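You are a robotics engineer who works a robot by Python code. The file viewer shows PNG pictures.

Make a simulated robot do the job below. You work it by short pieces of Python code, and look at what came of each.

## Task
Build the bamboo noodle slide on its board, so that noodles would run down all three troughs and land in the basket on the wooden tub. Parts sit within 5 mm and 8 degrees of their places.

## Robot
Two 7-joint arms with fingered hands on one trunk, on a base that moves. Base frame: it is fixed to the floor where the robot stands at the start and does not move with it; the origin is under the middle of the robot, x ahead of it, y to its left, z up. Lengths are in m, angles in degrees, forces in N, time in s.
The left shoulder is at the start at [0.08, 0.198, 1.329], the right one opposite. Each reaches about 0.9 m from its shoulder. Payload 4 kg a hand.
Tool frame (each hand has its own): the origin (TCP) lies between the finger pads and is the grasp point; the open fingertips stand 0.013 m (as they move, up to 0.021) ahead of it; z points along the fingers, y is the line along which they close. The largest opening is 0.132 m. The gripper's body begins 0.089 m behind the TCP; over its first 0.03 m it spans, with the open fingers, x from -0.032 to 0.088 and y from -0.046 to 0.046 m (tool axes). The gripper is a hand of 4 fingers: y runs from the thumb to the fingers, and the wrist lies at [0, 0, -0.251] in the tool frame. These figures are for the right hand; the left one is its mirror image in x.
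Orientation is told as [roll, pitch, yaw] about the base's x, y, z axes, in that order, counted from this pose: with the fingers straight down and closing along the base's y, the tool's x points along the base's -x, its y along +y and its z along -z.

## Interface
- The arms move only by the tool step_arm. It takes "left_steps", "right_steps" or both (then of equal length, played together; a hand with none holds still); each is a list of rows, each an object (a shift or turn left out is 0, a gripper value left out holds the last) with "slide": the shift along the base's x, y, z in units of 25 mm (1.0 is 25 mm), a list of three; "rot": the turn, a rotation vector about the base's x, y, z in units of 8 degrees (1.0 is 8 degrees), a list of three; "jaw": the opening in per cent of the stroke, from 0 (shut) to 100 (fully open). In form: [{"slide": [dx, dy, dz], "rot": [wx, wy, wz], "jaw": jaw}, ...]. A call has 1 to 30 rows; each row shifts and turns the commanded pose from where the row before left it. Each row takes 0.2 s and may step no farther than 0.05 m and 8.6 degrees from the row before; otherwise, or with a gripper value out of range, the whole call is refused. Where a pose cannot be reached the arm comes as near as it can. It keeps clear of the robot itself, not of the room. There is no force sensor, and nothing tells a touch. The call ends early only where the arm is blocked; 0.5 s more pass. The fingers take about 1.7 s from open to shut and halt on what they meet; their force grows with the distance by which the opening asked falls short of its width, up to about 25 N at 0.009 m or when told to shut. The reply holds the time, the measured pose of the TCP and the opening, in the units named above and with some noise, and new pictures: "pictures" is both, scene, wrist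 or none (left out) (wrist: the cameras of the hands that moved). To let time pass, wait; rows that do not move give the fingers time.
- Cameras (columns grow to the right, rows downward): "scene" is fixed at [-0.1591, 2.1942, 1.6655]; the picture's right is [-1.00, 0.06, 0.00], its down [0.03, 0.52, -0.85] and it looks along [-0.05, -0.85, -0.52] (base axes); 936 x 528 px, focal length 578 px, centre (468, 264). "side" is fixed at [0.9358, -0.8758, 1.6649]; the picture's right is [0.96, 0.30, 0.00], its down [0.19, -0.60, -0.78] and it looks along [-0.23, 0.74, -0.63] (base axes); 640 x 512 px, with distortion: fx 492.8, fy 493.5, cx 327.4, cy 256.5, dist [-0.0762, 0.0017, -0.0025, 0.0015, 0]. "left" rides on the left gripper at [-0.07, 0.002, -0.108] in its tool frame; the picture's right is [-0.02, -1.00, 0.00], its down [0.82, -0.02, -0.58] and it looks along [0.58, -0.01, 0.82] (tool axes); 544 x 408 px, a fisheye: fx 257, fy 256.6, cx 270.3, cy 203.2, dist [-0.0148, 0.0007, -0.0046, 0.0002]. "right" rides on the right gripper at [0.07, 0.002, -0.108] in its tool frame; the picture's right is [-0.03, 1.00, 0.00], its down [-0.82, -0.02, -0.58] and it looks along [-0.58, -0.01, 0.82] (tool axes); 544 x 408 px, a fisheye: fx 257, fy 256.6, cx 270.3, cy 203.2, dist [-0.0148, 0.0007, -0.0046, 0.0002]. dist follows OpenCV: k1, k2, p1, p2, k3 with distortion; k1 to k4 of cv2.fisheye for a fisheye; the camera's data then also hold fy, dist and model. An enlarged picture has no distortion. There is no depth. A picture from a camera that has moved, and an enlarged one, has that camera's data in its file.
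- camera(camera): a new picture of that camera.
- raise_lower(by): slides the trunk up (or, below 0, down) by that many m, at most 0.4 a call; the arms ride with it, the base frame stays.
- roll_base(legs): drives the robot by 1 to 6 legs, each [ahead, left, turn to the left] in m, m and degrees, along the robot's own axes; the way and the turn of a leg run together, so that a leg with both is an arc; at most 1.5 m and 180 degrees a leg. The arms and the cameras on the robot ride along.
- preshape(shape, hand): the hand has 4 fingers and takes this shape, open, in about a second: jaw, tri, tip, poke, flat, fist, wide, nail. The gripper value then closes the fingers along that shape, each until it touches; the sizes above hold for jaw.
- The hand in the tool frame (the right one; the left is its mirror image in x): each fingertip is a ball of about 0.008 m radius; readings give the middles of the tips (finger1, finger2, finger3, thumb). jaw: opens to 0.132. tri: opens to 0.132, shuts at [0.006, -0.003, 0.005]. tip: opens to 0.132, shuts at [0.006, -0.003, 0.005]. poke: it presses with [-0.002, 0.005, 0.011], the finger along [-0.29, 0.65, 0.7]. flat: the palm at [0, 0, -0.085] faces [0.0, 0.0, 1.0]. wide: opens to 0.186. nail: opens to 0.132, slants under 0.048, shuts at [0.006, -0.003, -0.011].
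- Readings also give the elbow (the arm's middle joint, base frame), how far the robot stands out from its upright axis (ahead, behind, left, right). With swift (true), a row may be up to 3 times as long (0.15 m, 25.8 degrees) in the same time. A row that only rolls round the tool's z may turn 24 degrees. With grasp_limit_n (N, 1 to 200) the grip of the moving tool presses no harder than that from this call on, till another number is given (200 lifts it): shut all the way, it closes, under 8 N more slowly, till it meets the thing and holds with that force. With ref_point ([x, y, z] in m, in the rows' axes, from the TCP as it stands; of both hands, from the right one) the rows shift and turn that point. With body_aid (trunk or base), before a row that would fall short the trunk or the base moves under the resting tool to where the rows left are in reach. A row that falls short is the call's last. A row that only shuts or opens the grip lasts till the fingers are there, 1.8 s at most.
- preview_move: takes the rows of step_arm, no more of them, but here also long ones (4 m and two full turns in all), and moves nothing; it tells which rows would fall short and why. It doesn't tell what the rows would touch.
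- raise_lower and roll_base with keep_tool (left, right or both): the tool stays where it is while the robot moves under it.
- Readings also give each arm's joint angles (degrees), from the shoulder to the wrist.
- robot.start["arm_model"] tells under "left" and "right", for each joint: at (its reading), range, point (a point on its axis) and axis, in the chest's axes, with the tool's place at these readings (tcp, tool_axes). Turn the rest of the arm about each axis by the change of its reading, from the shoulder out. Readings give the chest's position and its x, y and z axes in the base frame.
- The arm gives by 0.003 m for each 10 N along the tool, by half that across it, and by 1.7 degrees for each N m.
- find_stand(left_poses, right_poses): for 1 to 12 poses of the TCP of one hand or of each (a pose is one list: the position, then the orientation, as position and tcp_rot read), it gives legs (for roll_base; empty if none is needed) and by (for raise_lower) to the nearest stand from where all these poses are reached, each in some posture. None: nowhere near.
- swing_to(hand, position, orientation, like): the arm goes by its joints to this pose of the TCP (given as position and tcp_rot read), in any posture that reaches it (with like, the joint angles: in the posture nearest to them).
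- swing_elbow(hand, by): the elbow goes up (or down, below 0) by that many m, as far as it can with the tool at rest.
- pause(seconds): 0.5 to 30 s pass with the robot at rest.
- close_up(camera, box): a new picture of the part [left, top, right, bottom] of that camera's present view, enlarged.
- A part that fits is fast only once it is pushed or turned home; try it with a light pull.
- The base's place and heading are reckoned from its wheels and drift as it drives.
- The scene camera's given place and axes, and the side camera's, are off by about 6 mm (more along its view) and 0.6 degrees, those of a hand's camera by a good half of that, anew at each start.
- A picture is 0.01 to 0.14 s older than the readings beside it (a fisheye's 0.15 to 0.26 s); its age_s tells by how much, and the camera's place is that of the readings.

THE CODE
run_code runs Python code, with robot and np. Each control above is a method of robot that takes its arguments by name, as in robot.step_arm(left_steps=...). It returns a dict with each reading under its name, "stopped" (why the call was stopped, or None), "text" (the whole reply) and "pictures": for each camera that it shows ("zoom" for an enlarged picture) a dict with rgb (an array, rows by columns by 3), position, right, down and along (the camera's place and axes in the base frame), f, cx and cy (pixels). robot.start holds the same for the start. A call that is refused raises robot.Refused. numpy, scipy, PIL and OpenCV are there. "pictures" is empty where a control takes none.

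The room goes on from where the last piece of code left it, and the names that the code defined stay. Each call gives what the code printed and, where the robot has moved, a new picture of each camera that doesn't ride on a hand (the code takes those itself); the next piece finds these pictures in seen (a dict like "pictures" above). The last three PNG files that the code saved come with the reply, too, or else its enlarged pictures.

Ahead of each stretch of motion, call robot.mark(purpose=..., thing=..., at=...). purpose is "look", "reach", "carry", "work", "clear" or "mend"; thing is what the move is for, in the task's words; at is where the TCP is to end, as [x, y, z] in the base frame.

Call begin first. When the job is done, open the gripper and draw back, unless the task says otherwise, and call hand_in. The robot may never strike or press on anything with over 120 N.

Request:
begin()

```text
The code runs in /workdir/runs/start0.
time_s: 0.0
left_position: [0.3398, 0.1875, 0.9871]
left_tcp_rot: [-0.1, 0.0, -0.1]
left_finger_gap: 0.1316
left_shape: jaw
left_fingertips: [[-0.0181, 0.0739, 0.0052], [0.0184, 0.074, 0.0049], [0.018, -0.0742, 0.0051], [-0.0184, -0.075, 0.0049]]
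left_joint angles: [-2.3, -62.5, 95.1, 84.9, 108.2, 161.4, -159.6]
left_elbow: [0.0476, 0.2006, 1.1313]
right_position: [0.373, -0.1088, 0.9872]
right_tcp_rot: [0.0, 0.1, -0.1]
right_finger_gap: 0.1318
right_shape: jaw
right_fingertips: [[0.0182, 0.0736, 0.0049], [-0.0182, 0.074, 0.0053], [-0.0174, -0.074, 0.0049], [0.0183, -0.0741, 0.0053]]
right_joint angles: [-16.9, -48.8, 94.4, 72.5, 105.8, 163.9, 32.7]
right_elbow: [0.0983, -0.1923, 1.127]
trunk travel left (down, up): [-0.739, 0.101]
robot x, y, heading: [0.0018, -0.0021, 0.1]
stands out: [0.435, 0.275, 0.275, 0.302]
chest position: [0.0006, -0.0007, 1.3297]
chest axes: [[1.0, 0.0, -0.0008], [0.0, 1.0, -0.0001], [0.0008, 0.0001, 1.0]]
at 0 s; pictures: scene, side
```

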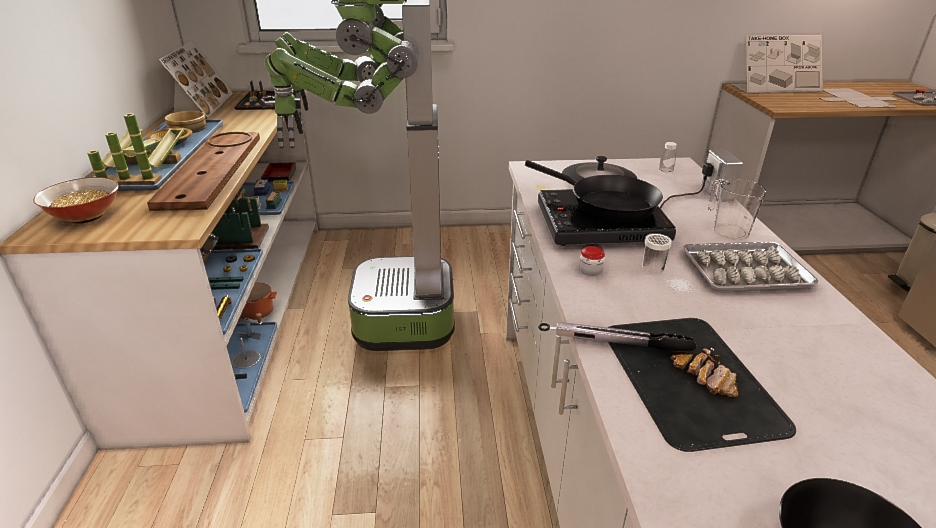

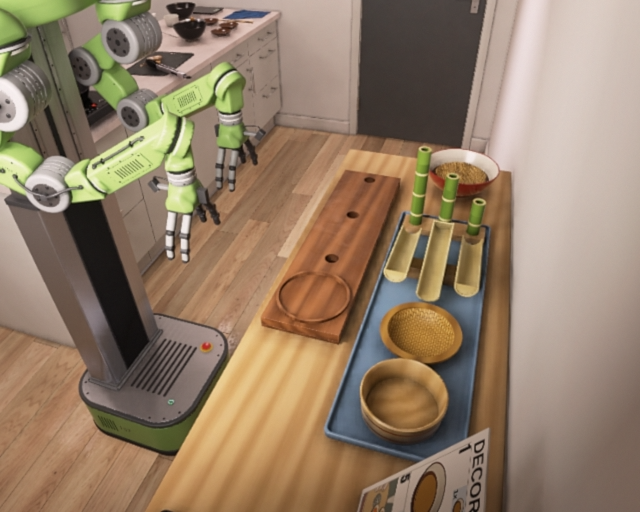

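```python
from PIL import Image
import json
print(robot.start.keys())
print(robot.start['text'])
for k,v in robot.start['pictures'].items():
    print(k,{a:(b if a!='rgb' else b.shape) for a,b in v.items()})
print(robot.start['arm_model'])
r=robot.close_up(camera='side',box=[360,130,520,310]); Image.fromarray(r['pictures']['zoom']['rgb']).save('a.png')
print({a:(b if a!='rgb' else b.shape) for a,b in r['pictures']['zoom'].items()})
r=robot.close_up(camera='scene',box=[70,90,270,220]); Image.fromarray(r['pictures']['zoom']['rgb']).save('b.png')
r=robot.close_up(camera='scene',box=[140,30,260,130]); Image.fromarray(r['pictures']['zoom']['rgb']).save('c.png')
```

```text
dict_keys(['stopped', 'text', 'time_s', 'left_position', 'left_tcp_rot', 'left_finger_gap', 'left_shape', 'left_fingertips', 'left_joint angles', 'left_elbow', 'right_position', 'right_tcp_rot', 'right_finger_gap', 'right_shape', 'right_fingertips', 'right_joint angles', 'right_elbow', 'trunk travel left (down, up)', 'robot x, y, heading', 'stands out', 'chest position', 'chest axes', 'pictures', 'arm_model'])
time_s: 0.0
left_position: [0.3398, 0.1875, 0.9871]
left_tcp_rot: [-0.1, 0.0, -0.1]
left_finger_gap: 0.1316
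left_shape: jaw
left_fingertips: [[-0.0181, 0.0739, 0.0052], [0.0184, 0.074, 0.0049], [0.018, -0.0742, 0.0051], [-0.0184, -0.075, 0.0049]]
left_joint angles: [-2.3, -62.5, 95.1, 84.9, 108.2, 161.4, -159.6]
left_elbow: [0.0476, 0.2006, 1.1313]
right_position: [0.373, -0.1088, 0.9872]
right_tcp_rot: [0.0, 0.1, -0.1]
right_finger_gap: 0.1318
right_shape: jaw
right_fingertips: [[0.0182, 0.0736, 0.0049], [-0.0182, 0.074, 0.0053], [-0.0174, -0.074, 0.0049], [0.0183, -0.0741, 0.0053]]
right_joint angles: [-16.9, -48.8, 94.4, 72.5, 105.8, 163.9, 32.7]
right_elbow: [0.0983, -0.1923, 1.127]
trunk travel left (down, up): [-0.739, 0.101]
robot x, y, heading: [0.0018, -0.0021, 0.1]
stands out: [0.435, 0.275, 0.275, 0.302]
chest position: [0.0006, -0.0007, 1.3297]
chest axes: [[1.0, 0.0, -0.0008], [0.0, 1.0, -0.0001], [0.0008, 0.0001, 1.0]]
scene {'position': array([-0.1591,  2.1942,  1.6655]), 'right': array([-0.9982,  0.0595,  0.    ]), 'down': array([ 0.0309,  0.5182, -0.8547]), 'along': array([-0.0508, -0.8532, -0.5191]), 'f': 577.5, 'cx': 468.0, 'cy': 264.0, 'age_s': 0.031, 'rgb': (528, 936, 3)}
right {'position': array([ 0.302 , -0.1076,  1.0943]), 'right': array([2.610e-02, 9.997e-01, 1.000e-04]), 'down': array([ 0.8169, -0.0215,  0.5765]), 'along': array([ 0.5764, -0.0149, -0.8171]), 'f': 257.0, 'cx': 270.3, 'cy': 203.2, 'fy': 256.6, 'dist': array([-0.0148,  0.0007, -0.0046,  0.0002]), 'model': 'fisheye', 'age_s': 0.195, 'rgb': (408, 544, 3)}
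left {'position': array([0.4093, 0.1882, 1.0949]), 'right': array([ 0.0245, -0.9997,  0.0031]), 'down': array([-0.8167, -0.0182,  0.5768]), 'along': array([-0.5766, -0.0166, -0.8169]), 'f': 257.0, 'cx': 270.3, 'cy': 203.2, 'fy': 256.6, 'dist': array([-0.0148,  0.0007, -0.0046,  0.0002]), 'model': 'fisheye', 'age_s': 0.185, 'rgb': (408, 544, 3)}
side {'position': array([ 0.9358, -0.8758,  1.6649]), 'right': array([0.9552, 0.2959, 0.    ]), 'down': array([ 0.1865, -0.6019, -0.7765]), 'along': array([-0.2298,  0.7417, -0.6302]), 'f': 492.8, 'cx': 327.4, 'cy': 256.5, 'fy': 493.5, 'dist': array([-0.0762,  0.0017, -0.0025,  0.0015,  0.    ]), 'model': 'radial', 'age_s': 0.018, 'rgb': (512, 640, 3)}
{'left': {'at': [-2.25, -62.52, 95.11, 84.87, 108.23, 161.36, -159.58], 'range': [[-107.0, 107.0], [-66.0, 124.0], [-26.0, 95.0], [2.0, 147.0], [-164.0, 164.0], [-164.0, 164.0], [-172.0, 172.0]], 'point': [[0.0788, 0.1974, 0.1003], [0.0789, 0.1974, 0.0002], [-0.0699, 0.2032, -0.0774], [0.051, 0.1985, -0.1994], [0.1541, 0.1944, -0.1862], [0.338, 0.1872, -0.0904], [0.3381, 0.1871, -0.1604]], 'axis': [[-0.0008, -0.0001, 1.0], [-0.0393, -0.9992, -0.0002], [-0.0393, -0.9992, -0.0002], [-0.0393, -0.9992, -0.0002], [-0.8862, 0.0349, -0.462], [-0.8123, 0.3029, 0.4985], [-0.0018, 0.0008, 1.0]], 'slides': [False, False, False, False, False, False, False], 'tcp': [0.3384, 0.187, -0.3417], 'tool_axes': [[-1.0, 0.0005, -0.0018], [0.0005, 1.0, -0.0008], [0.0018, -0.0008, -1.0]]}, 'right': {'at': [-16.86, -48.79, 94.37, 72.47, 105.83, 163.86, 32.69], 'range': [[-107.0, 107.0], [-66.0, 124.0], [-26.0, 95.0], [2.0, 147.0], [-164.0, 164.0], [-164.0, 164.0], [-172.0, 172.0]], 'point': [[0.0788, -0.1977, 0.1002], [0.0789, -0.1977, 0.0002], [-0.0419, -0.2343, -0.1106], [0.0971, -0.1922, -0.2023], [0.1958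, -0.1623, -0.1881], [0.3709, -0.1092, -0.0903], [0.371, -0.1092, -0.1603]], 'axis': [[0.0008, 0.0001, -1.0], [0.29, -0.957, 0.0001], [0.29, -0.957, 0.0001], [0.29, -0.957, 0.0001], [0.8442, 0.2559, 0.471], [0.7293, 0.4677, -0.4994], [0.0009, 0.0002, -1.0]], 'slides': [False, False, False, False, False, False, False], 'tcp': [0.3712, -0.1092, -0.3417], 'tool_axes': [[-1.0, 0.0001, -0.0009], [0.0001, 1.0, 0.0002], [0.0009, 0.0002, -1.0]]}}
{'position': array([ 0.9358, -0.8758,  1.6649]), 'right': array([0.9552, 0.2959, 0.    ]), 'down': array([ 0.1865, -0.6019, -0.7765]), 'along': array([-0.2298,  0.7417, -0.6302]), 'f': 1385.1, 'cx': -0.3, 'cy': 359.4, 'age_s': 0.018, 'rgb': (512, 640, 3)}
at 0 s; pictures: a.png, b.png, c.png
```

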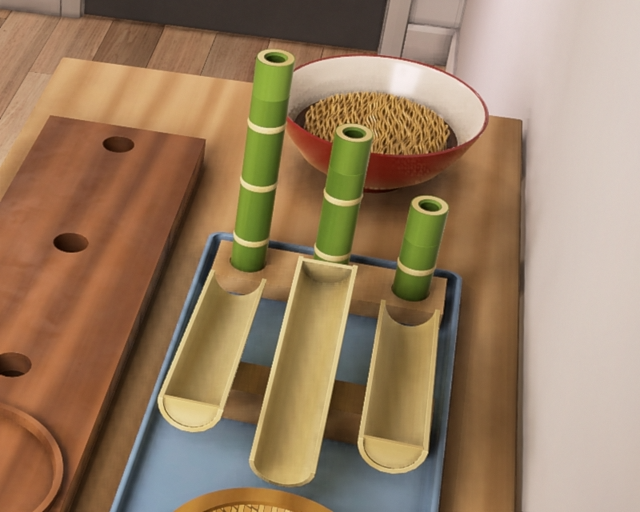

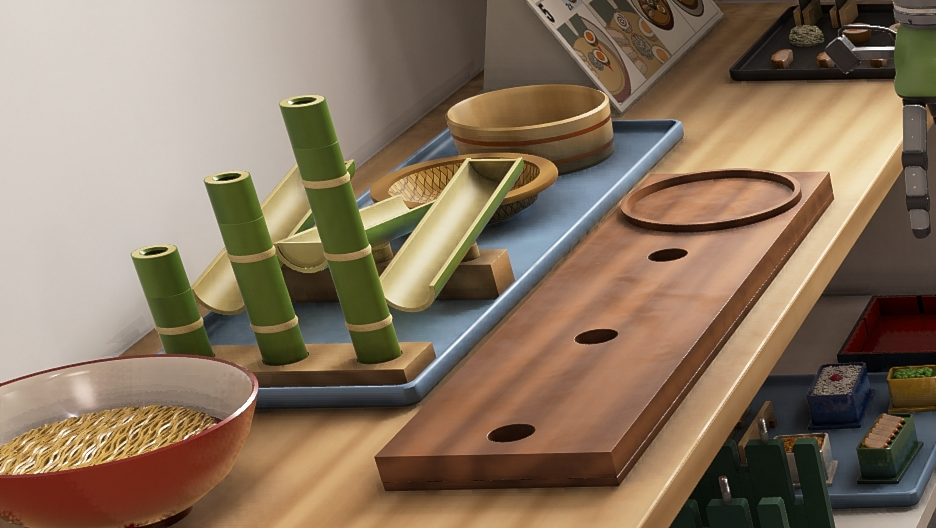

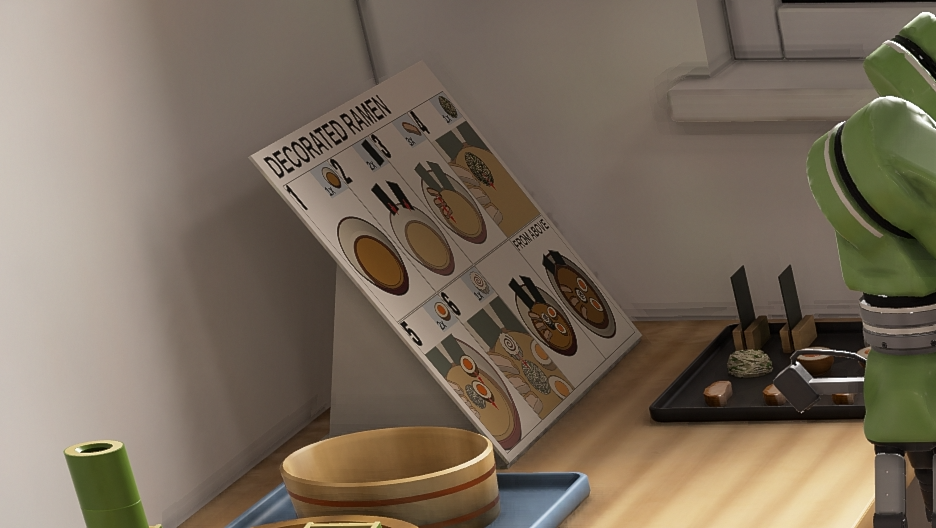

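```python
Z={}
def zoom(name,cam,box):
    r=robot.close_up(camera=cam,box=box); p=r['pictures']['zoom']; Z[name]=p; Image.fromarray(p['rgb']).save(name+'.png'); return p
zoom('s_tr','side',[375,205,500,305]); zoom('c_tr','scene',[100,118,206,178]); zoom('s_tub','side',[325,290,500,450])
```

```text
at 0 s; pictures: s_tr.png, c_tr.png, s_tub.png
```

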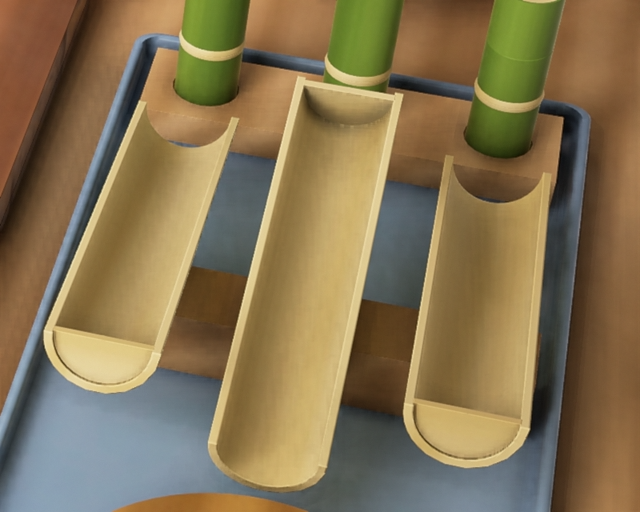

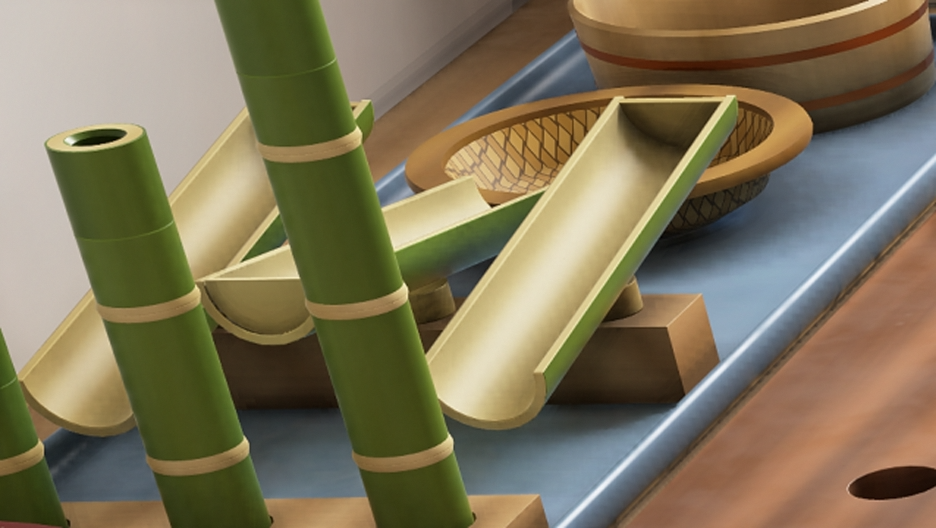

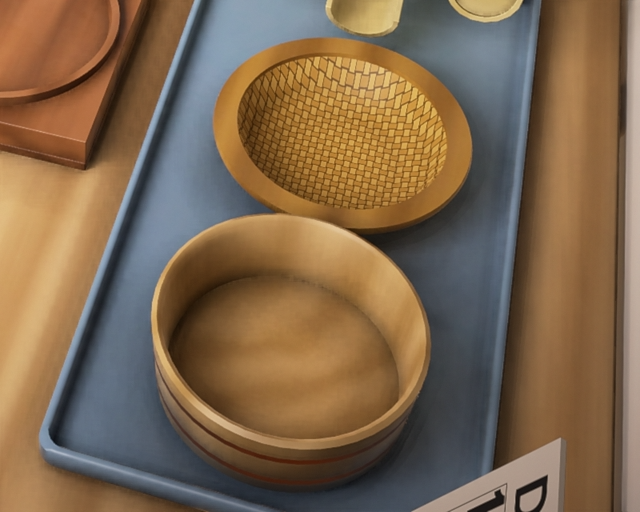

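```python
zoom('s_bd','side',[250,160,420,350]); zoom('s_po','side',[395,135,510,245]); zoom('c_po','scene',[70,108,180,198])
```

```text
at 0 s; pictures: s_bd.png, s_po.png, c_po.png
```

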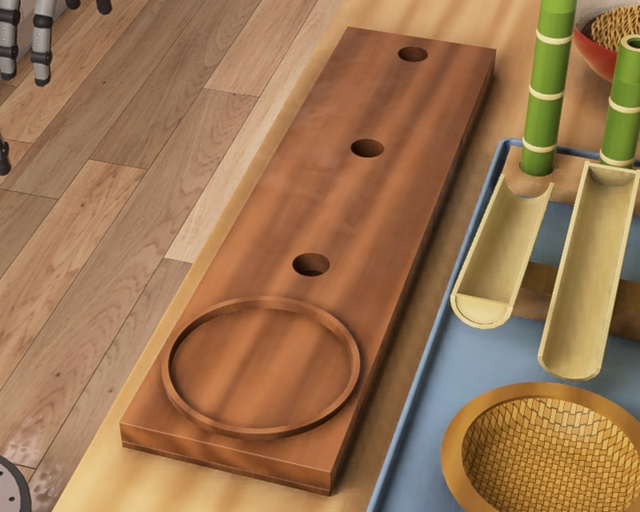

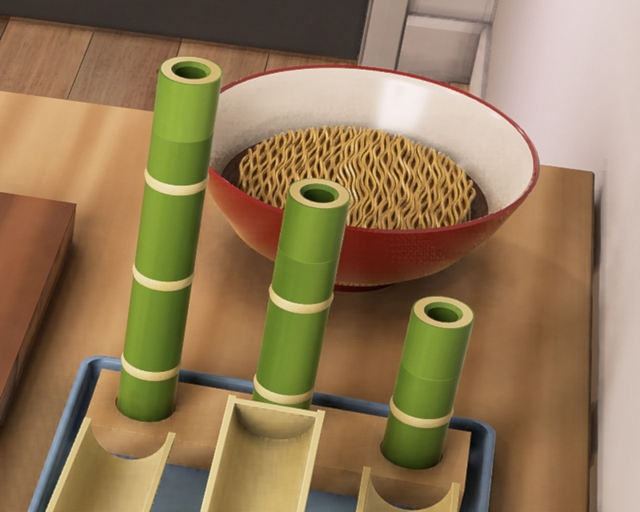

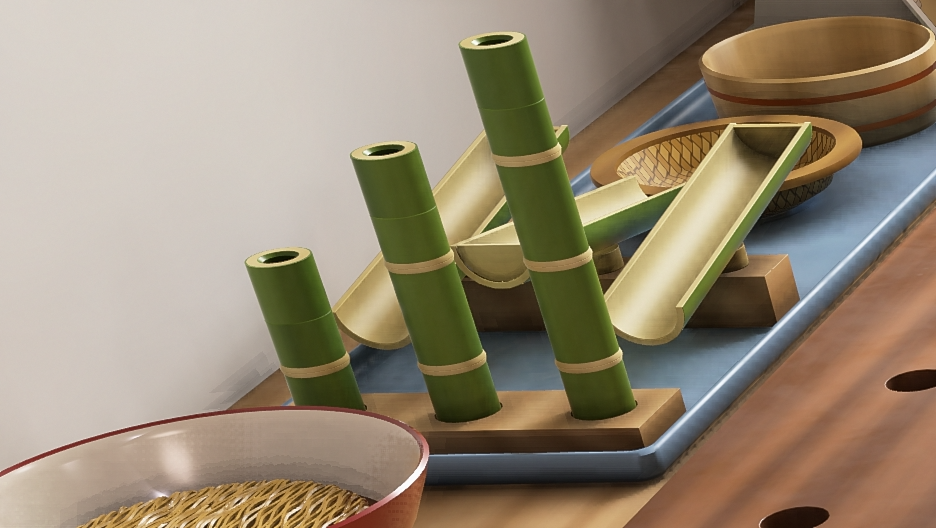

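```python
zoom('c_tub','scene',[135,100,240,160])
for c in ('left','right'):
    r=robot.camera(camera=c); p=r['pictures'][c]; Z[c+'0']=p; Image.fromarray(p['rgb']).resize((1088,816),Image.LANCZOS).save(c+'0.png')
```

```text
at 0 s; pictures: c_tub.png, left0.png, right0.png
```

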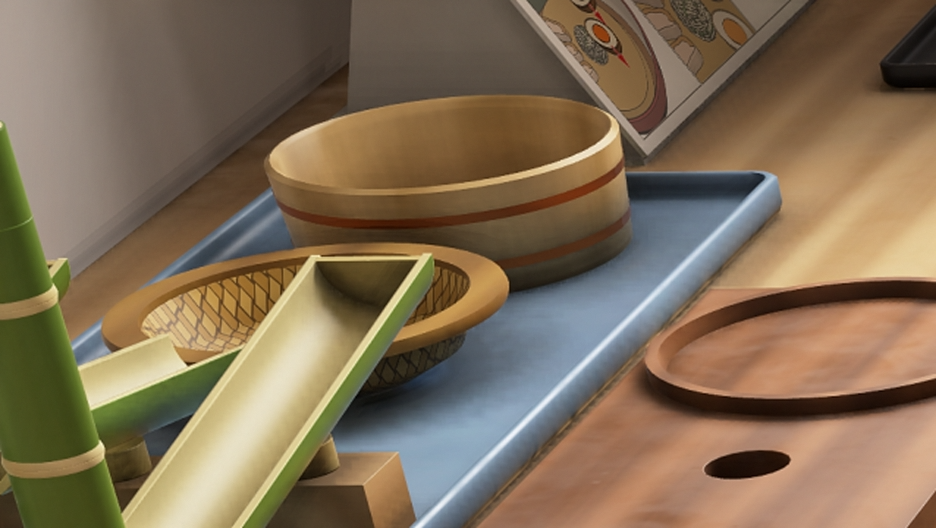

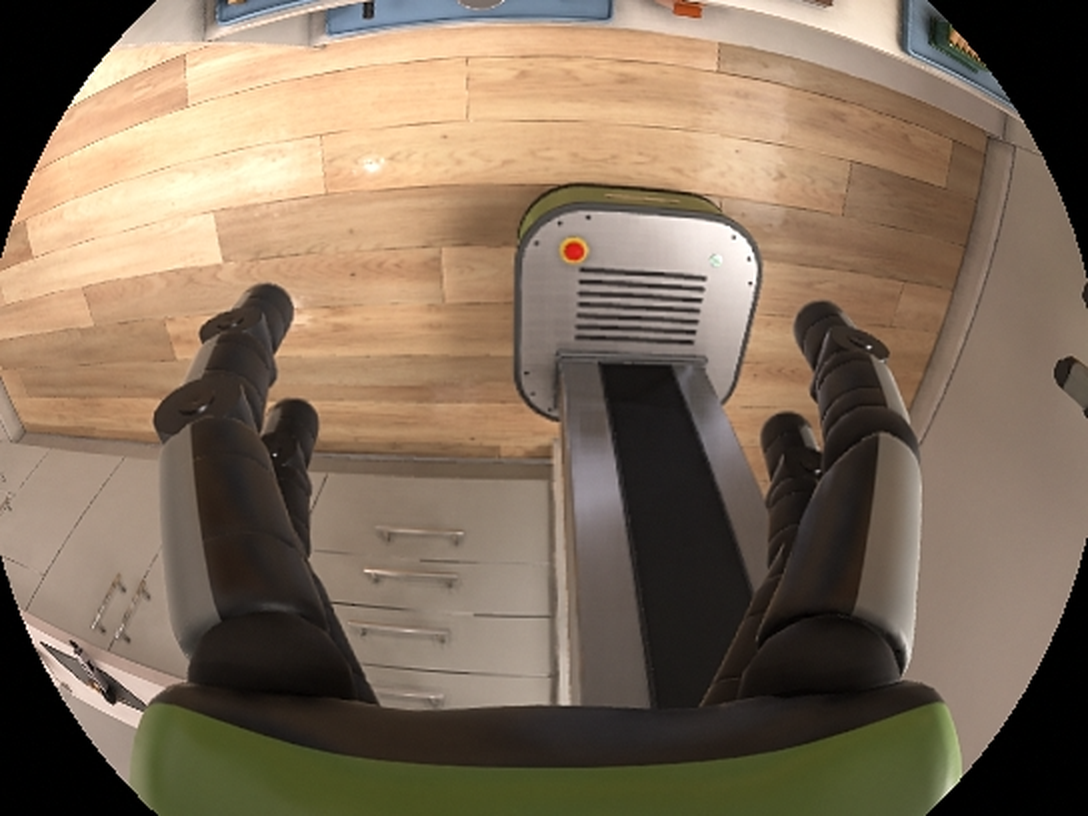

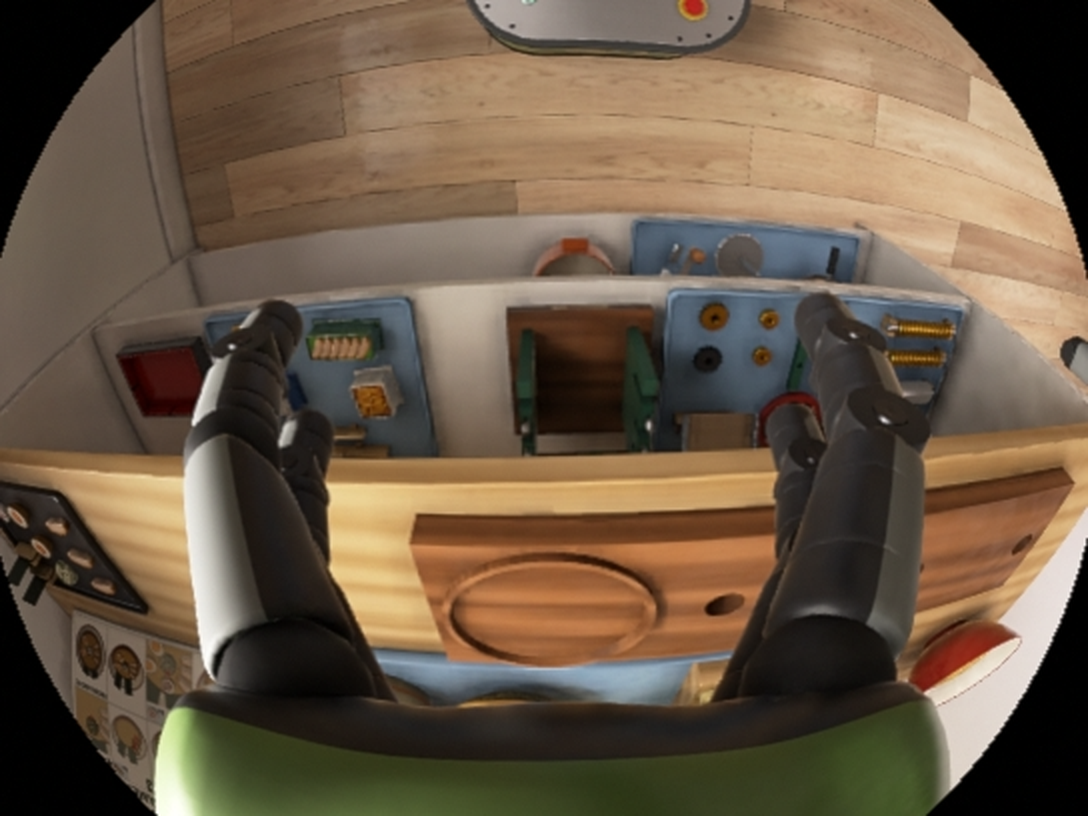

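```python
import cv2
zoom('c_b','scene',[70,90,270,220])
def ray(p,uv):
    u,v=uv
    fy=p.get('fy',p['f'])
    if p.get('model')=='fisheye':
        K=np.array([[p['f'],0,p['cx']],[0,fy,p['cy']],[0,0,1.]])
        x,y=cv2.fisheye.undistortPoints(np.array([[[u,v]]],float),K,np.array(p['dist']))[0,0]
    elif p.get('model')=='radial':
        K=np.array([[p['f'],0,p['cx']],[0,fy,p['cy']],[0,0,1.]])
        x,y=cv2.undistortPoints(np.array([[[u,v]]],float),K,np.array(p['dist']))[0,0]
    else:
        x,y=(u-p['cx'])/p['f'],(v-p['cy'])/fy
    d=x*np.array(p['right'])+y*np.array(p['down'])+np.array(p['along'])
    return np.array(p['position']),d/np.linalg.norm(d)
def proj(p,X):
    X=np.atleast_2d(X)-np.array(p['position'])
    c=np.stack([X@p['right'],X@p['down'],X@p['along']],1)
    fy=p.get('fy',p['f'])
    if p.get('model')=='fisheye':
        r=np.hypot(c[:,0],c[:,1]); th=np.arctan2(r,c[:,2]); k=p['dist']
        td=th*(1+k[0]*th**2+k[1]*th**4+k[2]*th**6+k[3]*th**8)
        s=td/np.maximum(r,1e-9)
        return np.stack([p['f']*c[:,0]*s+p['cx'],fy*c[:,1]*s+p['cy']],1)
    if p.get('model')=='radial':
        K=np.array([[p['f'],0,p['cx']],[0,fy,p['cy']],[0,0,1.]])
        return cv2.projectPoints(c,np.zeros(3),np.zeros(3),K,np.array(p['dist']))[0][:,0]
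    return np.stack([p['f']*c[:,0]/c[:,2]+p['cx'],fy*c[:,1]/c[:,2]+p['cy']],1)
def tri(*obs):
    A=np.zeros((3,3));b=np.zeros(3);rs=[]
    for p,uv in obs:
        if isinstance(p,str):p=Z[p]
        o,d=ray(p,uv);M=np.eye(3)-np.outer(d,d);A+=M;b+=M@o;rs.append((o,M))
    X=np.linalg.solve(A,b)
    return X,[float(np.linalg.norm(M@(X-o))) for o,M in rs]
def onz(p,uv,z):
    if isinstance(p,str):p=Z[p]
    o,d=ray(p,uv);return o+d*(z-o[2])/d[2]
np.set_printoptions(precision=4,suppress=True,linewidth=150)
P={
'bd_ny_nx':[('s_bd',(121,423)),('c_b',(830,172))],
'bd_py_nx':[('s_bd',(349,27)),('c_b',(611,451))],
'bd_py_px':[('s_bd',(496,48)),('c_b',(375,458))],
'h1':[('s_bd',(412,54)),('c_b',(511,433))],
'h2':[('s_bd',(367,148)),('c_b',(595,336))],
'h3':[('s_bd',(311,264)),('c_b',(667,255))],
'p1':[('s_po',(190,70)),('c_po',(492,41))],
'p2':[('s_po',(319,193)),('c_po',(384,151))],
'p3':[('s_po',(443,312)),('c_po',(279,257))],
'tA_hi_nx':[('s_tr',(45,330)),('c_tr',(736,97))],
'tA_hi_px':[('s_tr',(160,354)),('c_tr',(614,97))],
'tA_lo_nx':[('s_tr',(142,101)),('c_tr',(540,374))],
'tB_hi_px':[('s_tr',(402,94)),('c_tr',(198,281))],
'tB_lo_px':[('s_tr',(325,470)),('c_tr',(474,177))],
'tC_hi_nx':[('s_tr',(404,403)),('c_tr',(371,101))],
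'tC_lo_px':[('s_tr',(549,174)),('c_tr',(21,382))],
'rackP_py_nx':[('s_po',(102,369)),('c_po',(680,388))],
}
for k,v in P.items():
    X,e=tri(*v);print(k,X,np.round(e,4))
```

```text
bd_ny_nx [ 0.5733 -0.2005  0.8831] [0.0011 0.0011]
bd_py_nx [0.5758 0.4786 0.8855] [0.0021 0.0021]
bd_py_px [0.7535 0.4809 0.8858] [0.0013 0.0013]
h1 [0.664  0.4399 0.8856] [0.0003 0.0003]
h2 [0.6642 0.2389 0.8855] [0.0001 0.0001]
h3 [0.6636 0.0392 0.8849] [0.0001 0.0001]
p1 [0.8372 0.2631 1.1014] [0.0003 0.0003]
p2 [0.9155 0.2623 1.0396] [0.0005 0.0005]
p3 [0.9936 0.2613 0.9781] [0.0003 0.0003]
tA_hi_nx [ 0.8095 -0.0457  0.9529] [0.0004 0.0004]
tA_hi_px [ 0.8613 -0.0468  0.9534] [0.0003 0.0003]
tA_lo_nx [0.8125 0.1911 0.9159] [0.0005 0.0005]
tB_hi_px [0.9401 0.1803 0.954 ] [0.0008 0.0008]
tB_lo_px [ 0.9377 -0.0579  0.9152] [0.0011 0.0011]
tC_hi_nx [ 0.9655 -0.0475  0.9534] [0.0002 0.0002]
tC_lo_px [1.0175 0.1879 0.9162] [0.0009 0.0009]
rackP_py_nx [0.8004 0.2646 0.8958] [0.0101 0.0101]
at 0 s; pictures: c_b.png
```

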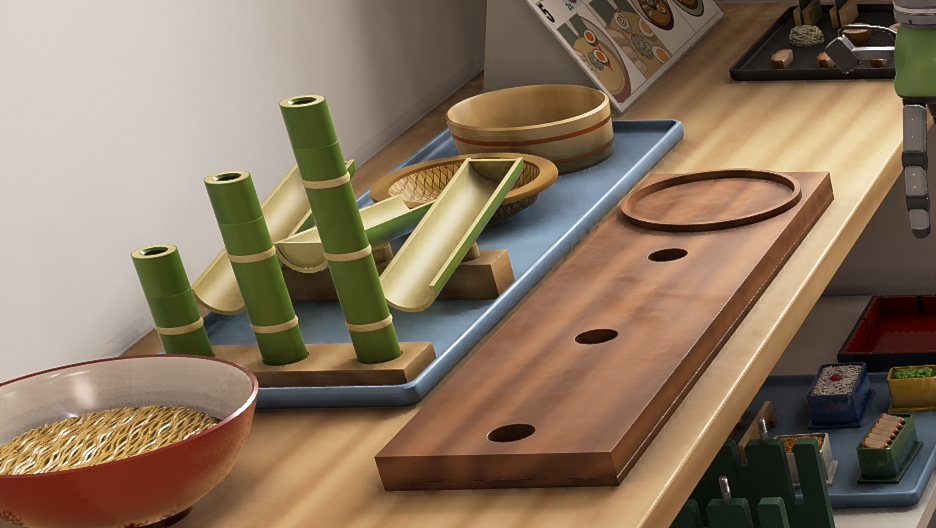

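```python
from scipy.optimize import least_squares
def fitcirc(obs,x0,fixz=None,fixr=None):
    def res(x):
        z=x[2] if fixz is None else fixz; rr=x[3] if fixr is None else fixr
        t=np.linspace(0,2*np.pi,1440);C=np.stack([x[0]+rr*np.cos(t),x[1]+rr*np.sin(t),z+0*t],1)
        out=[]
        for p,pts in obs:
            if isinstance(p,str):p=Z[p]
            uv=proj(p,C)
            for q in pts:
                d=np.linalg.norm(uv-q,axis=1);i=min(np.argmin(d),len(t)-2);tg=uv[i+1]-uv[i];tg/=np.linalg.norm(tg)
                w=np.array(q)-uv[i];out.append(w[0]*tg[1]-w[1]*tg[0])
        return np.array(out)
    s=least_squares(res,x0,diff_step=1e-4,x_scale=0.01)
    return s.x,np.round(s.fun,1)
print('tub',fitcirc([('s_tub',[(151,320),(431,345),(290,214),(292,449),(190,245),(400,272),(180,392),(400,412)]),('c_tub',[(264,166),(620,128),(450,97),(430,195),(350,195),(550,172),(540,97)])],[0.9,-0.3,0.92,0.07]))
print('basket',fitcirc([('s_tub',[(214,120),(472,150),(340,38),(345,232),(250,62),(440,80),(440,212)]),('c_tub',[(101,335),(509,285),(380,243),(440,330),(200,268)])],[0.9,-0.15,0.9,0.07]))
print('basket in',fitcirc([('s_tub',[(238,122),(448,145),(340,56),(345,209)]),('c_tub',[(140,330),(470,282)])],[0.9,-0.15,0.9,0.06]))
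print('ring',fitcirc([('s_bd',[(162,368),(361,362),(270,296),(250,433)]),('c_b',[(620,208),(802,191),(730,170),(690,223)])],[0.66,-0.1,0.89,0.07]))
print('ring in',fitcirc([('s_bd',[(168,368),(354,362),(270,300),(250,428)]),('c_b',[(626,207),(796,191)])],[0.66,-0.1,0.89,0.07]))
zoom('s_trA','side',[378,225,438,290]); zoom('c_peg','scene',[140,135,190,168]); zoom('s_trC','side',[435,240,495,305])
```

```text
tub (array([ 0.9114, -0.3286,  0.9178,  0.0797]), array([-0.8,  0.3, -0.6, -0.3,  3.2,  1.9, -0.7,  3.4, -2.9,  0.2, -3.3, -2.2, -0.4, -1. , -1. ]))
basket (array([ 0.9167, -0.152 ,  0.898 ,  0.0862]), array([ 0.6,  2.6, -1.7, -0.1,  2.4, -1.1, -0.5, -0.6, -1. , -0.1, -0.2, -0.9]))
basket in (array([ 0.9162, -0.1498,  0.8968,  0.0697]), array([ 0.2,  0.3,  1. ,  0.7, -0.6, -0.5]))
ring (array([ 0.6629, -0.1056,  0.8922,  0.0844]), array([ 1. , -0.6,  0.2,  0.1, -0. , -1.9,  1.2,  2.2]))
ring in (array([ 0.6622, -0.1031,  0.8898,  0.0791]), array([ 0.2,  0.2,  0.2,  0.1, -0.3, -0.3]))
at 0 s; pictures: s_trA.png, c_peg.png, s_trC.png
```

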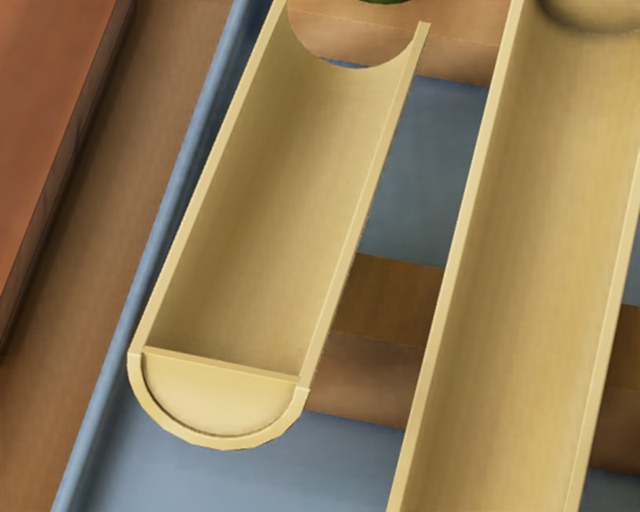

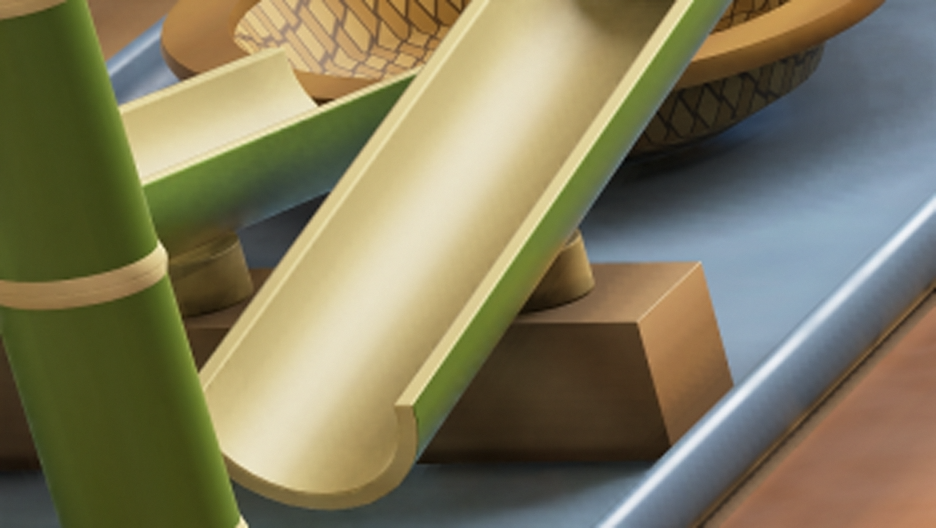

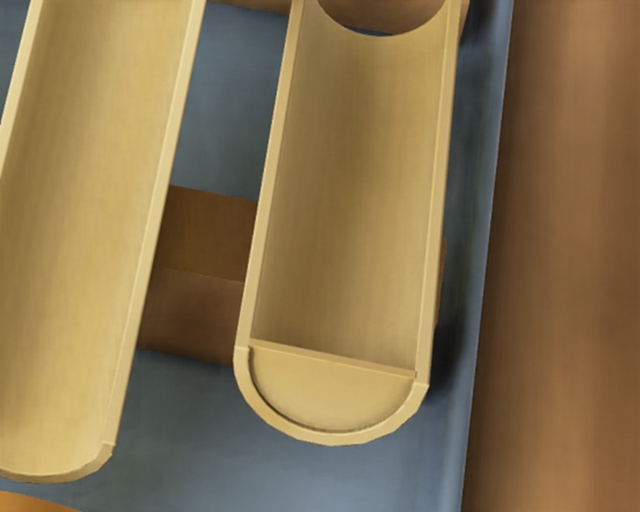

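```python
def onplane(p,uv,ax,val):
    if isinstance(p,str):p=Z[p]
    o,d=ray(p,uv);return o+d*(val-o[ax])/d[ax]
print('board bottom',onplane('s_bd',(331,494),1,-0.2005),onplane('s_bd',(331,472),1,-0.2005),onplane('s_bd',(121,446),1,-0.2005), onplane('c_b',(385,490),1,0.48))
print('trough A bottom hi',onplane('s_trA',(215,450),1,-0.05),onplane('s_trA',(128,353),1,-0.046),onplane('s_trA',(309,389),1,-0.046))
print('trough A lo',onplane('c_peg',(320,508),1,0.187),onplane('c_peg',(413,405),1,0.191))
for z in (0.885,0.89,0.895,0.9):
    print(z,'rackT', onz('s_trA',(358,252),z),onz('s_trA',(335,334),z),onz('c_peg',(700,263),z),onz('c_peg',(638,322),z),onz('c_peg',(560,307),z),onz('c_peg',(594,285),z))
print('post base',tri(('s_po',(146,405)),('c_po',(603,409))))
print('post base2',onz('c_po',(467,412),0.88),onz('s_po',(412,452),0.88))
for n,pts in (('p1',[(160,68),(221,72)]),('p1h',[(172,69),(209,71)])):
    a,b=[onz('s_po',q,1.1014) for q in pts];print(n,np.linalg.norm(a-b))
a,b=[onz('s_po',q,0.88) for q in [(116,402),(176,406)]];print('rack hole',np.linalg.norm(a-b))
a,b=[onz('s_po',q,0.885) for q in [(120,396),(174,400)]];print('post at base',np.linalg.norm(a-b))
a,b=[onz('s_bd',q,0.885) for q in [(292,263),(330,265)]];print('board hole',np.linalg.norm(a-b))
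zoom('s_h3','side',[305,240,355,280]); zoom('s_p1','side',[400,140,450,180]); zoom('s_pb','side',[395,200,445,240])
```

```text
board bottom [ 0.7528 -0.2005  0.8574] [ 0.7524 -0.2005  0.8832] [ 0.5719 -0.2005  0.8553] [0.7527 0.48   0.8576]
trough A bottom hi [ 0.8376 -0.05    0.9271] [ 0.8096 -0.046   0.953 ] [ 0.8611 -0.046   0.9528]
trough A lo [0.8391 0.187  0.8913] [0.8106 0.191  0.9164]
0.885 rackT [0.8572 0.1035 0.885 ] [0.8572 0.0612 0.885 ] [0.8192 0.0156 0.885 ] [0.8193 0.0552 0.885 ] [0.8415 0.0439 0.885 ] [0.839  0.0294 0.885 ]
0.89 rackT [0.8577 0.0972 0.89  ] [0.8577 0.0552 0.89  ] [0.813  0.0296 0.89  ] [0.8131 0.0689 0.89  ] [0.8351 0.0577 0.89  ] [0.8326 0.0432 0.89  ]
0.895 rackT [0.8583 0.091  0.895 ] [0.8582 0.0492 0.895 ] [0.8067 0.0435 0.895 ] [0.8068 0.0826 0.895 ] [0.8287 0.0715 0.895 ] [0.8262 0.0571 0.895 ]
0.9 rackT [0.8588 0.0847 0.9   ] [0.8587 0.0432 0.9   ] [0.8004 0.0575 0.9   ] [0.8005 0.0963 0.9   ] [0.8223 0.0853 0.9   ] [0.8198 0.071  0.9   ]
post base (array([0.8383, 0.2636, 0.8814]), [0.00026137448310623306, 0.0002613744831061769])
post base2 [0.9181 0.2602 0.88  ] [0.9948 0.2642 0.88  ]
p1 0.03250220168738612
p1h 0.019725349201104723
rack hole 0.035762149169443126
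post at base 0.032087833156610984
board hole 0.03550774859005905
at 0 s; pictures: s_h3.png, s_p1.png, s_pb.png
```

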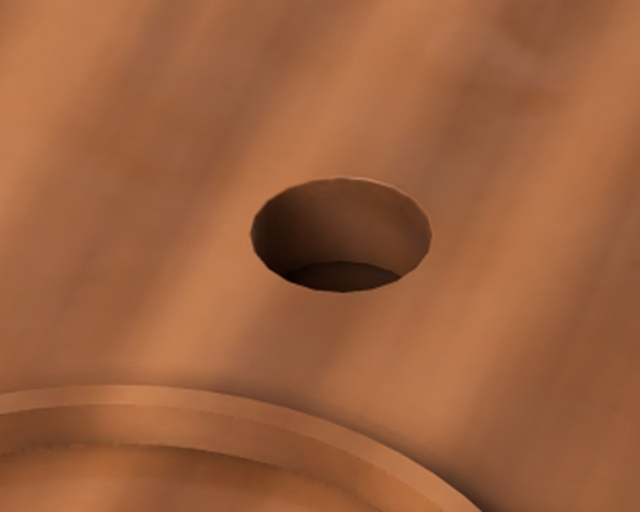

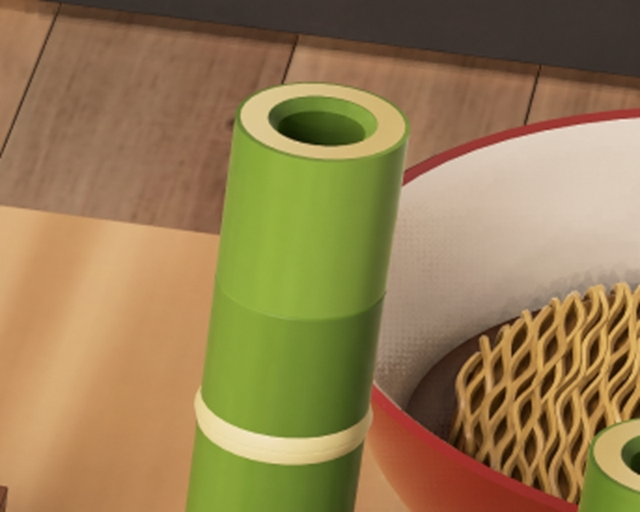

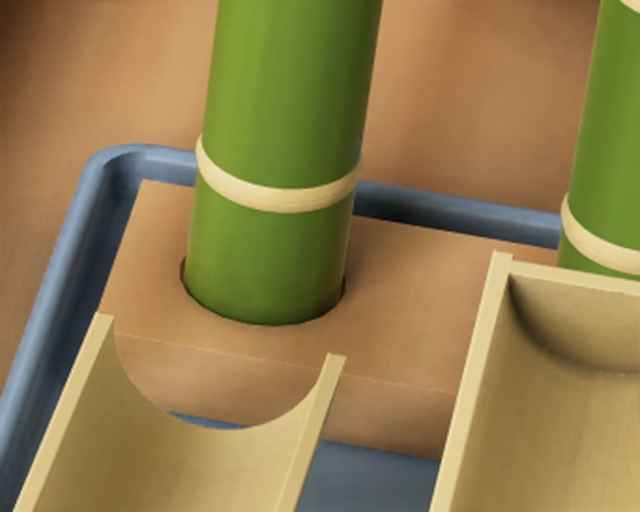

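```python
zoom('c_base','scene',[190,230,490,460]); zoom('s_base','side',[60,290,300,500])
Z['scene0']=robot.start['pictures']['scene'];Z['side0']=robot.start['pictures']['side']
print('table edge',onz('scene0',(199,246),0.856),onz('scene0',(277,115),0.856),onz('side0',(351,150),0.856),onz('side0',(160,488),0.856))
print('side panel foot',onz('scene0',(249,441),0),onz('scene0',(97,448),0),onz('scene0',(318,228),0))
print('island',onz('scene0',(507,340),0))
r=robot.find_stand(left_poses=[[0.9936,0.261,0.96,0,0,0],[0.991,0.067,0.93,0,0,90],[0.664,0.44,1.12,0,0,0]],right_poses=[[0.911,-0.329,0.9,0,0,0]]);print(r)
```

```text
table edge [0.5201 0.7196 0.856 ] [ 0.5766 -0.5348  0.856 ] [0.5433 0.6745 0.856 ] [ 0.5544 -0.5977  0.856 ]
side panel foot [0.56   0.6654 0.    ] [1.1042 0.6657 0.    ] [ 0.5794 -1.0271  0.    ]
island [-0.4601  0.1347 -0.    ]
{'stopped': None, 'text': 'legs: None\nby: None', 'legs': None, 'by': None, 'pictures': {}}
at 0 s; pictures: scene, side, c_base.png, s_base.png
```

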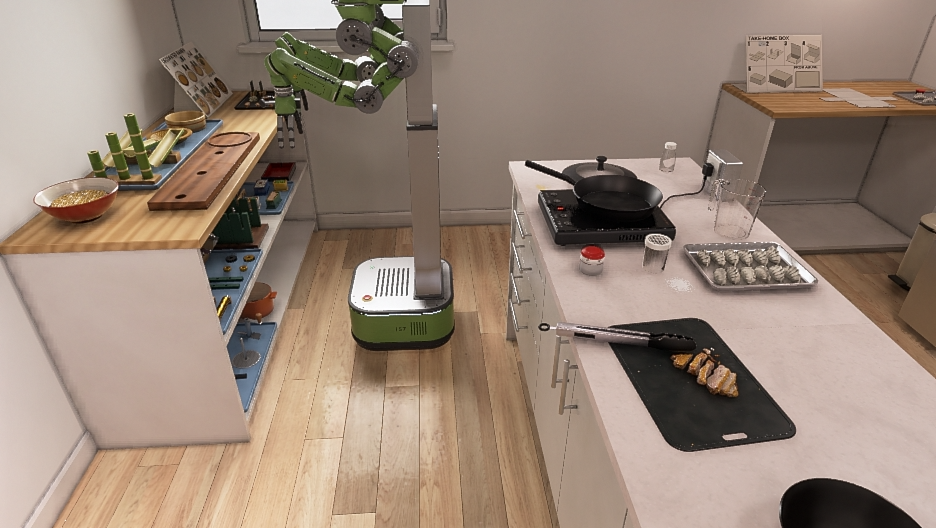

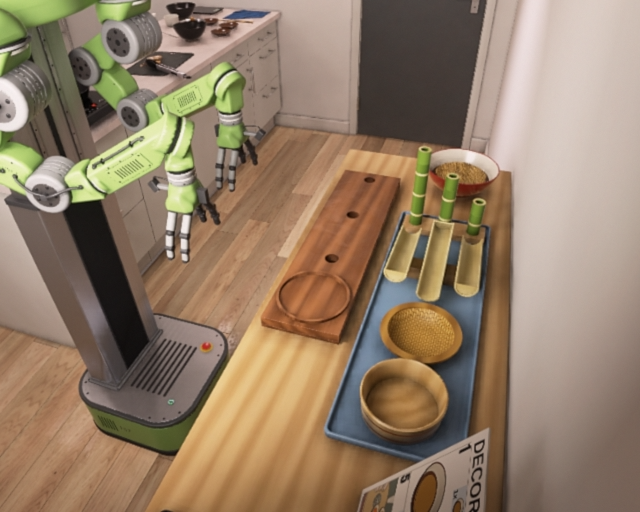

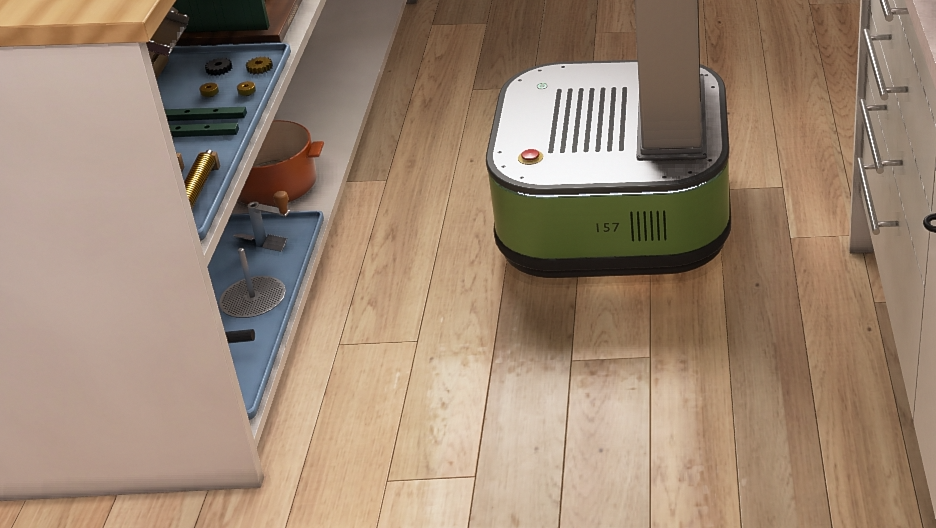

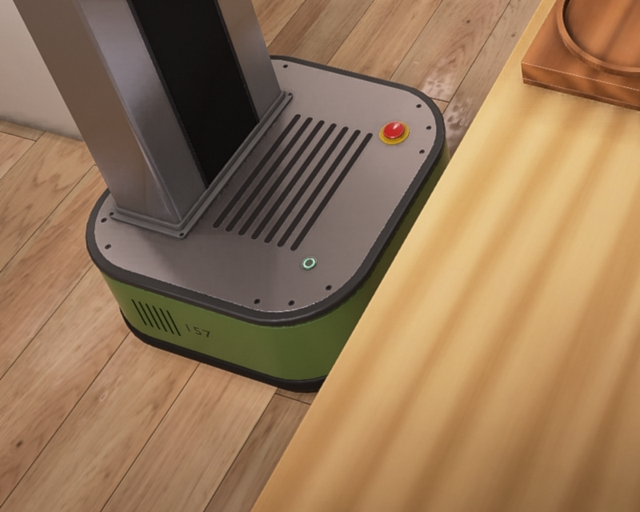

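```python
X,e=tri(('c_base',(531,154)),('s_base',(394,130)));print('estop',X,e)
X,e=tri(('c_base',(542,86)),('s_base',(309,263)));print('btn',X,e)
zt=X[2]
for uv in [(487,160),(498,95),(727,140),(600,193),(600,62)]:print(onz('c_base',uv,zt-0.005))
for uv in [(446,130),(400,215),(350,298),(200,305),(330,66)]:print(onz('s_base',uv,zt-0.005))
for z in (0.05,0.08,0.12):print('low shelf',z,onz('c_base',(258,440),z),onz('c_base',(345,180),z))
print('panel',onplane('c_base',(262,484),1,0.666),onplane('c_base',(145,45),1,0.666),onplane('c_base',(254,440),1,0.666))
from scipy.spatial.transform import Rotation as Ro
AM=robot.start['arm_model']
def fk(hand,q,full=False):
    m=AM[hand];R=np.eye(3);t=np.zeros(3);pts=[]
    for i in range(7):
        a=np.array(m['axis'][i],float);a/=np.linalg.norm(a);p=np.array(m['point'][i])
        pts.append(R@p+t)
        Ri=Ro.from_rotvec(a*np.radians(q[i]-m['at'][i])).as_matrix()
        t=t+R@(p-Ri@p);R=R@Ri
    P=R@np.array(m['tcp'])+t;T=R@np.array(m['tool_axes']).T
    return (P,T,np.array(pts)) if full else (P,T)
best=0
for q3 in range(-26,60,2):
    for q4 in range(2,80,2):
        P,T,pts=fk('left',[0,0,q3,q4,0,0,0],True);d=np.linalg.norm(pts[5]-pts[1])
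        if d>best:best=d;bq=(q3,q4)
print(best,bq)
print(fk('left',[0,0,0,0,0,0,0],True))
```

```text
estop [0.1495 0.1369 0.2637] [0.0008857587288472004, 0.0008857587288472612]
btn [ 0.1493 -0.1172  0.2568] [0.0004522204633134186, 0.00045222046331346954]
[0.2315 0.1338 0.2518]
[ 0.2363 -0.0955  0.2518]
[-0.2177  0.0938  0.2518]
[0.0166 0.2506 0.2518]
[ 0.0372 -0.2144  0.2518]
[0.2242 0.1705 0.2518]
[ 0.2319 -0.0005  0.2518]
[ 0.2317 -0.1478  0.2518]
[ 0.0367 -0.2197  0.2518]
[-0.0293  0.2408  0.2518]
low shelf 0.05 [0.5644 0.6175 0.05  ] [ 0.5741 -0.1044  0.05  ]
low shelf 0.08 [0.551  0.6468 0.08  ] [ 0.5605 -0.0617  0.08  ]
low shelf 0.12 [0.5331 0.6858 0.12  ] [ 0.5423 -0.0048  0.12  ]
panel [0.5549 0.666  0.0013] [0.5468 0.666  0.8145] [0.5483 0.666  0.1001]
0.6469219673119139 (-12, 18)
(array([ 0.08  ,  0.1976, -0.8921]), array([[ 0.0002,  1.    ,  0.0009],
       [ 1.    , -0.0002,  0.0003],
       [ 0.0003,  0.0009, -1.    ]]), array([[ 0.0788,  0.1974,  0.1003],
       [ 0.0789,  0.1974,  0.0002],
       [ 0.079 ,  0.1974, -0.1677],
       [ 0.1153,  0.1974, -0.3357],
       [ 0.0794,  0.1974, -0.4333],
       [ 0.0797,  0.1975, -0.6408],
       [ 0.0798,  0.1975, -0.7108]]))
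at 0 s; pictures: none, as the robot has not moved
```

```python
from PIL import ImageDraw
R0=np.array([[-1,0,0],[0,1,0],[0,0,-1.]])
def rotm(rpy): return Ro.from_euler('xyz',rpy,degrees=True).as_matrix()@R0
def rpy_of(T): return Ro.from_matrix(T@R0.T).as_euler('xyz',degrees=True)
def tips(r,h):
    return np.array(r[h+'_position'])+np.array(r[h+'_fingertips'])@rotm(r[h+'_tcp_rot']).T
def overlay(name,pts,out=None,rad=None,col='red',lines=[]):
    p=Z[name];im=Image.fromarray(p['rgb']);d=ImageDraw.Draw(im)
    for X in pts:
        u,v=proj(p,X)[0];s=2 if rad is None else rad*p['f']/((X-p['position'])@p['along'])
        d.ellipse([u-s,v-s,u+s,v+s],outline=col)
    for L in lines:
        d.line([tuple(q) for q in proj(p,L)],fill=col)
    im.save((out or name)+'.png')
s=robot.start
zoom('s_hR','side',[140,180,230,275]);zoom('s_hL','side',[195,120,275,200]);zoom('c_h','scene',[245,80,345,160])
allt=np.vstack([tips(s,'left'),tips(s,'right')])
for n in('s_hR','s_hL','c_h'):overlay(n,allt,rad=0.008)
```

```text
at 0 s; pictures: s_hR.png, s_hL.png, c_h.png
```

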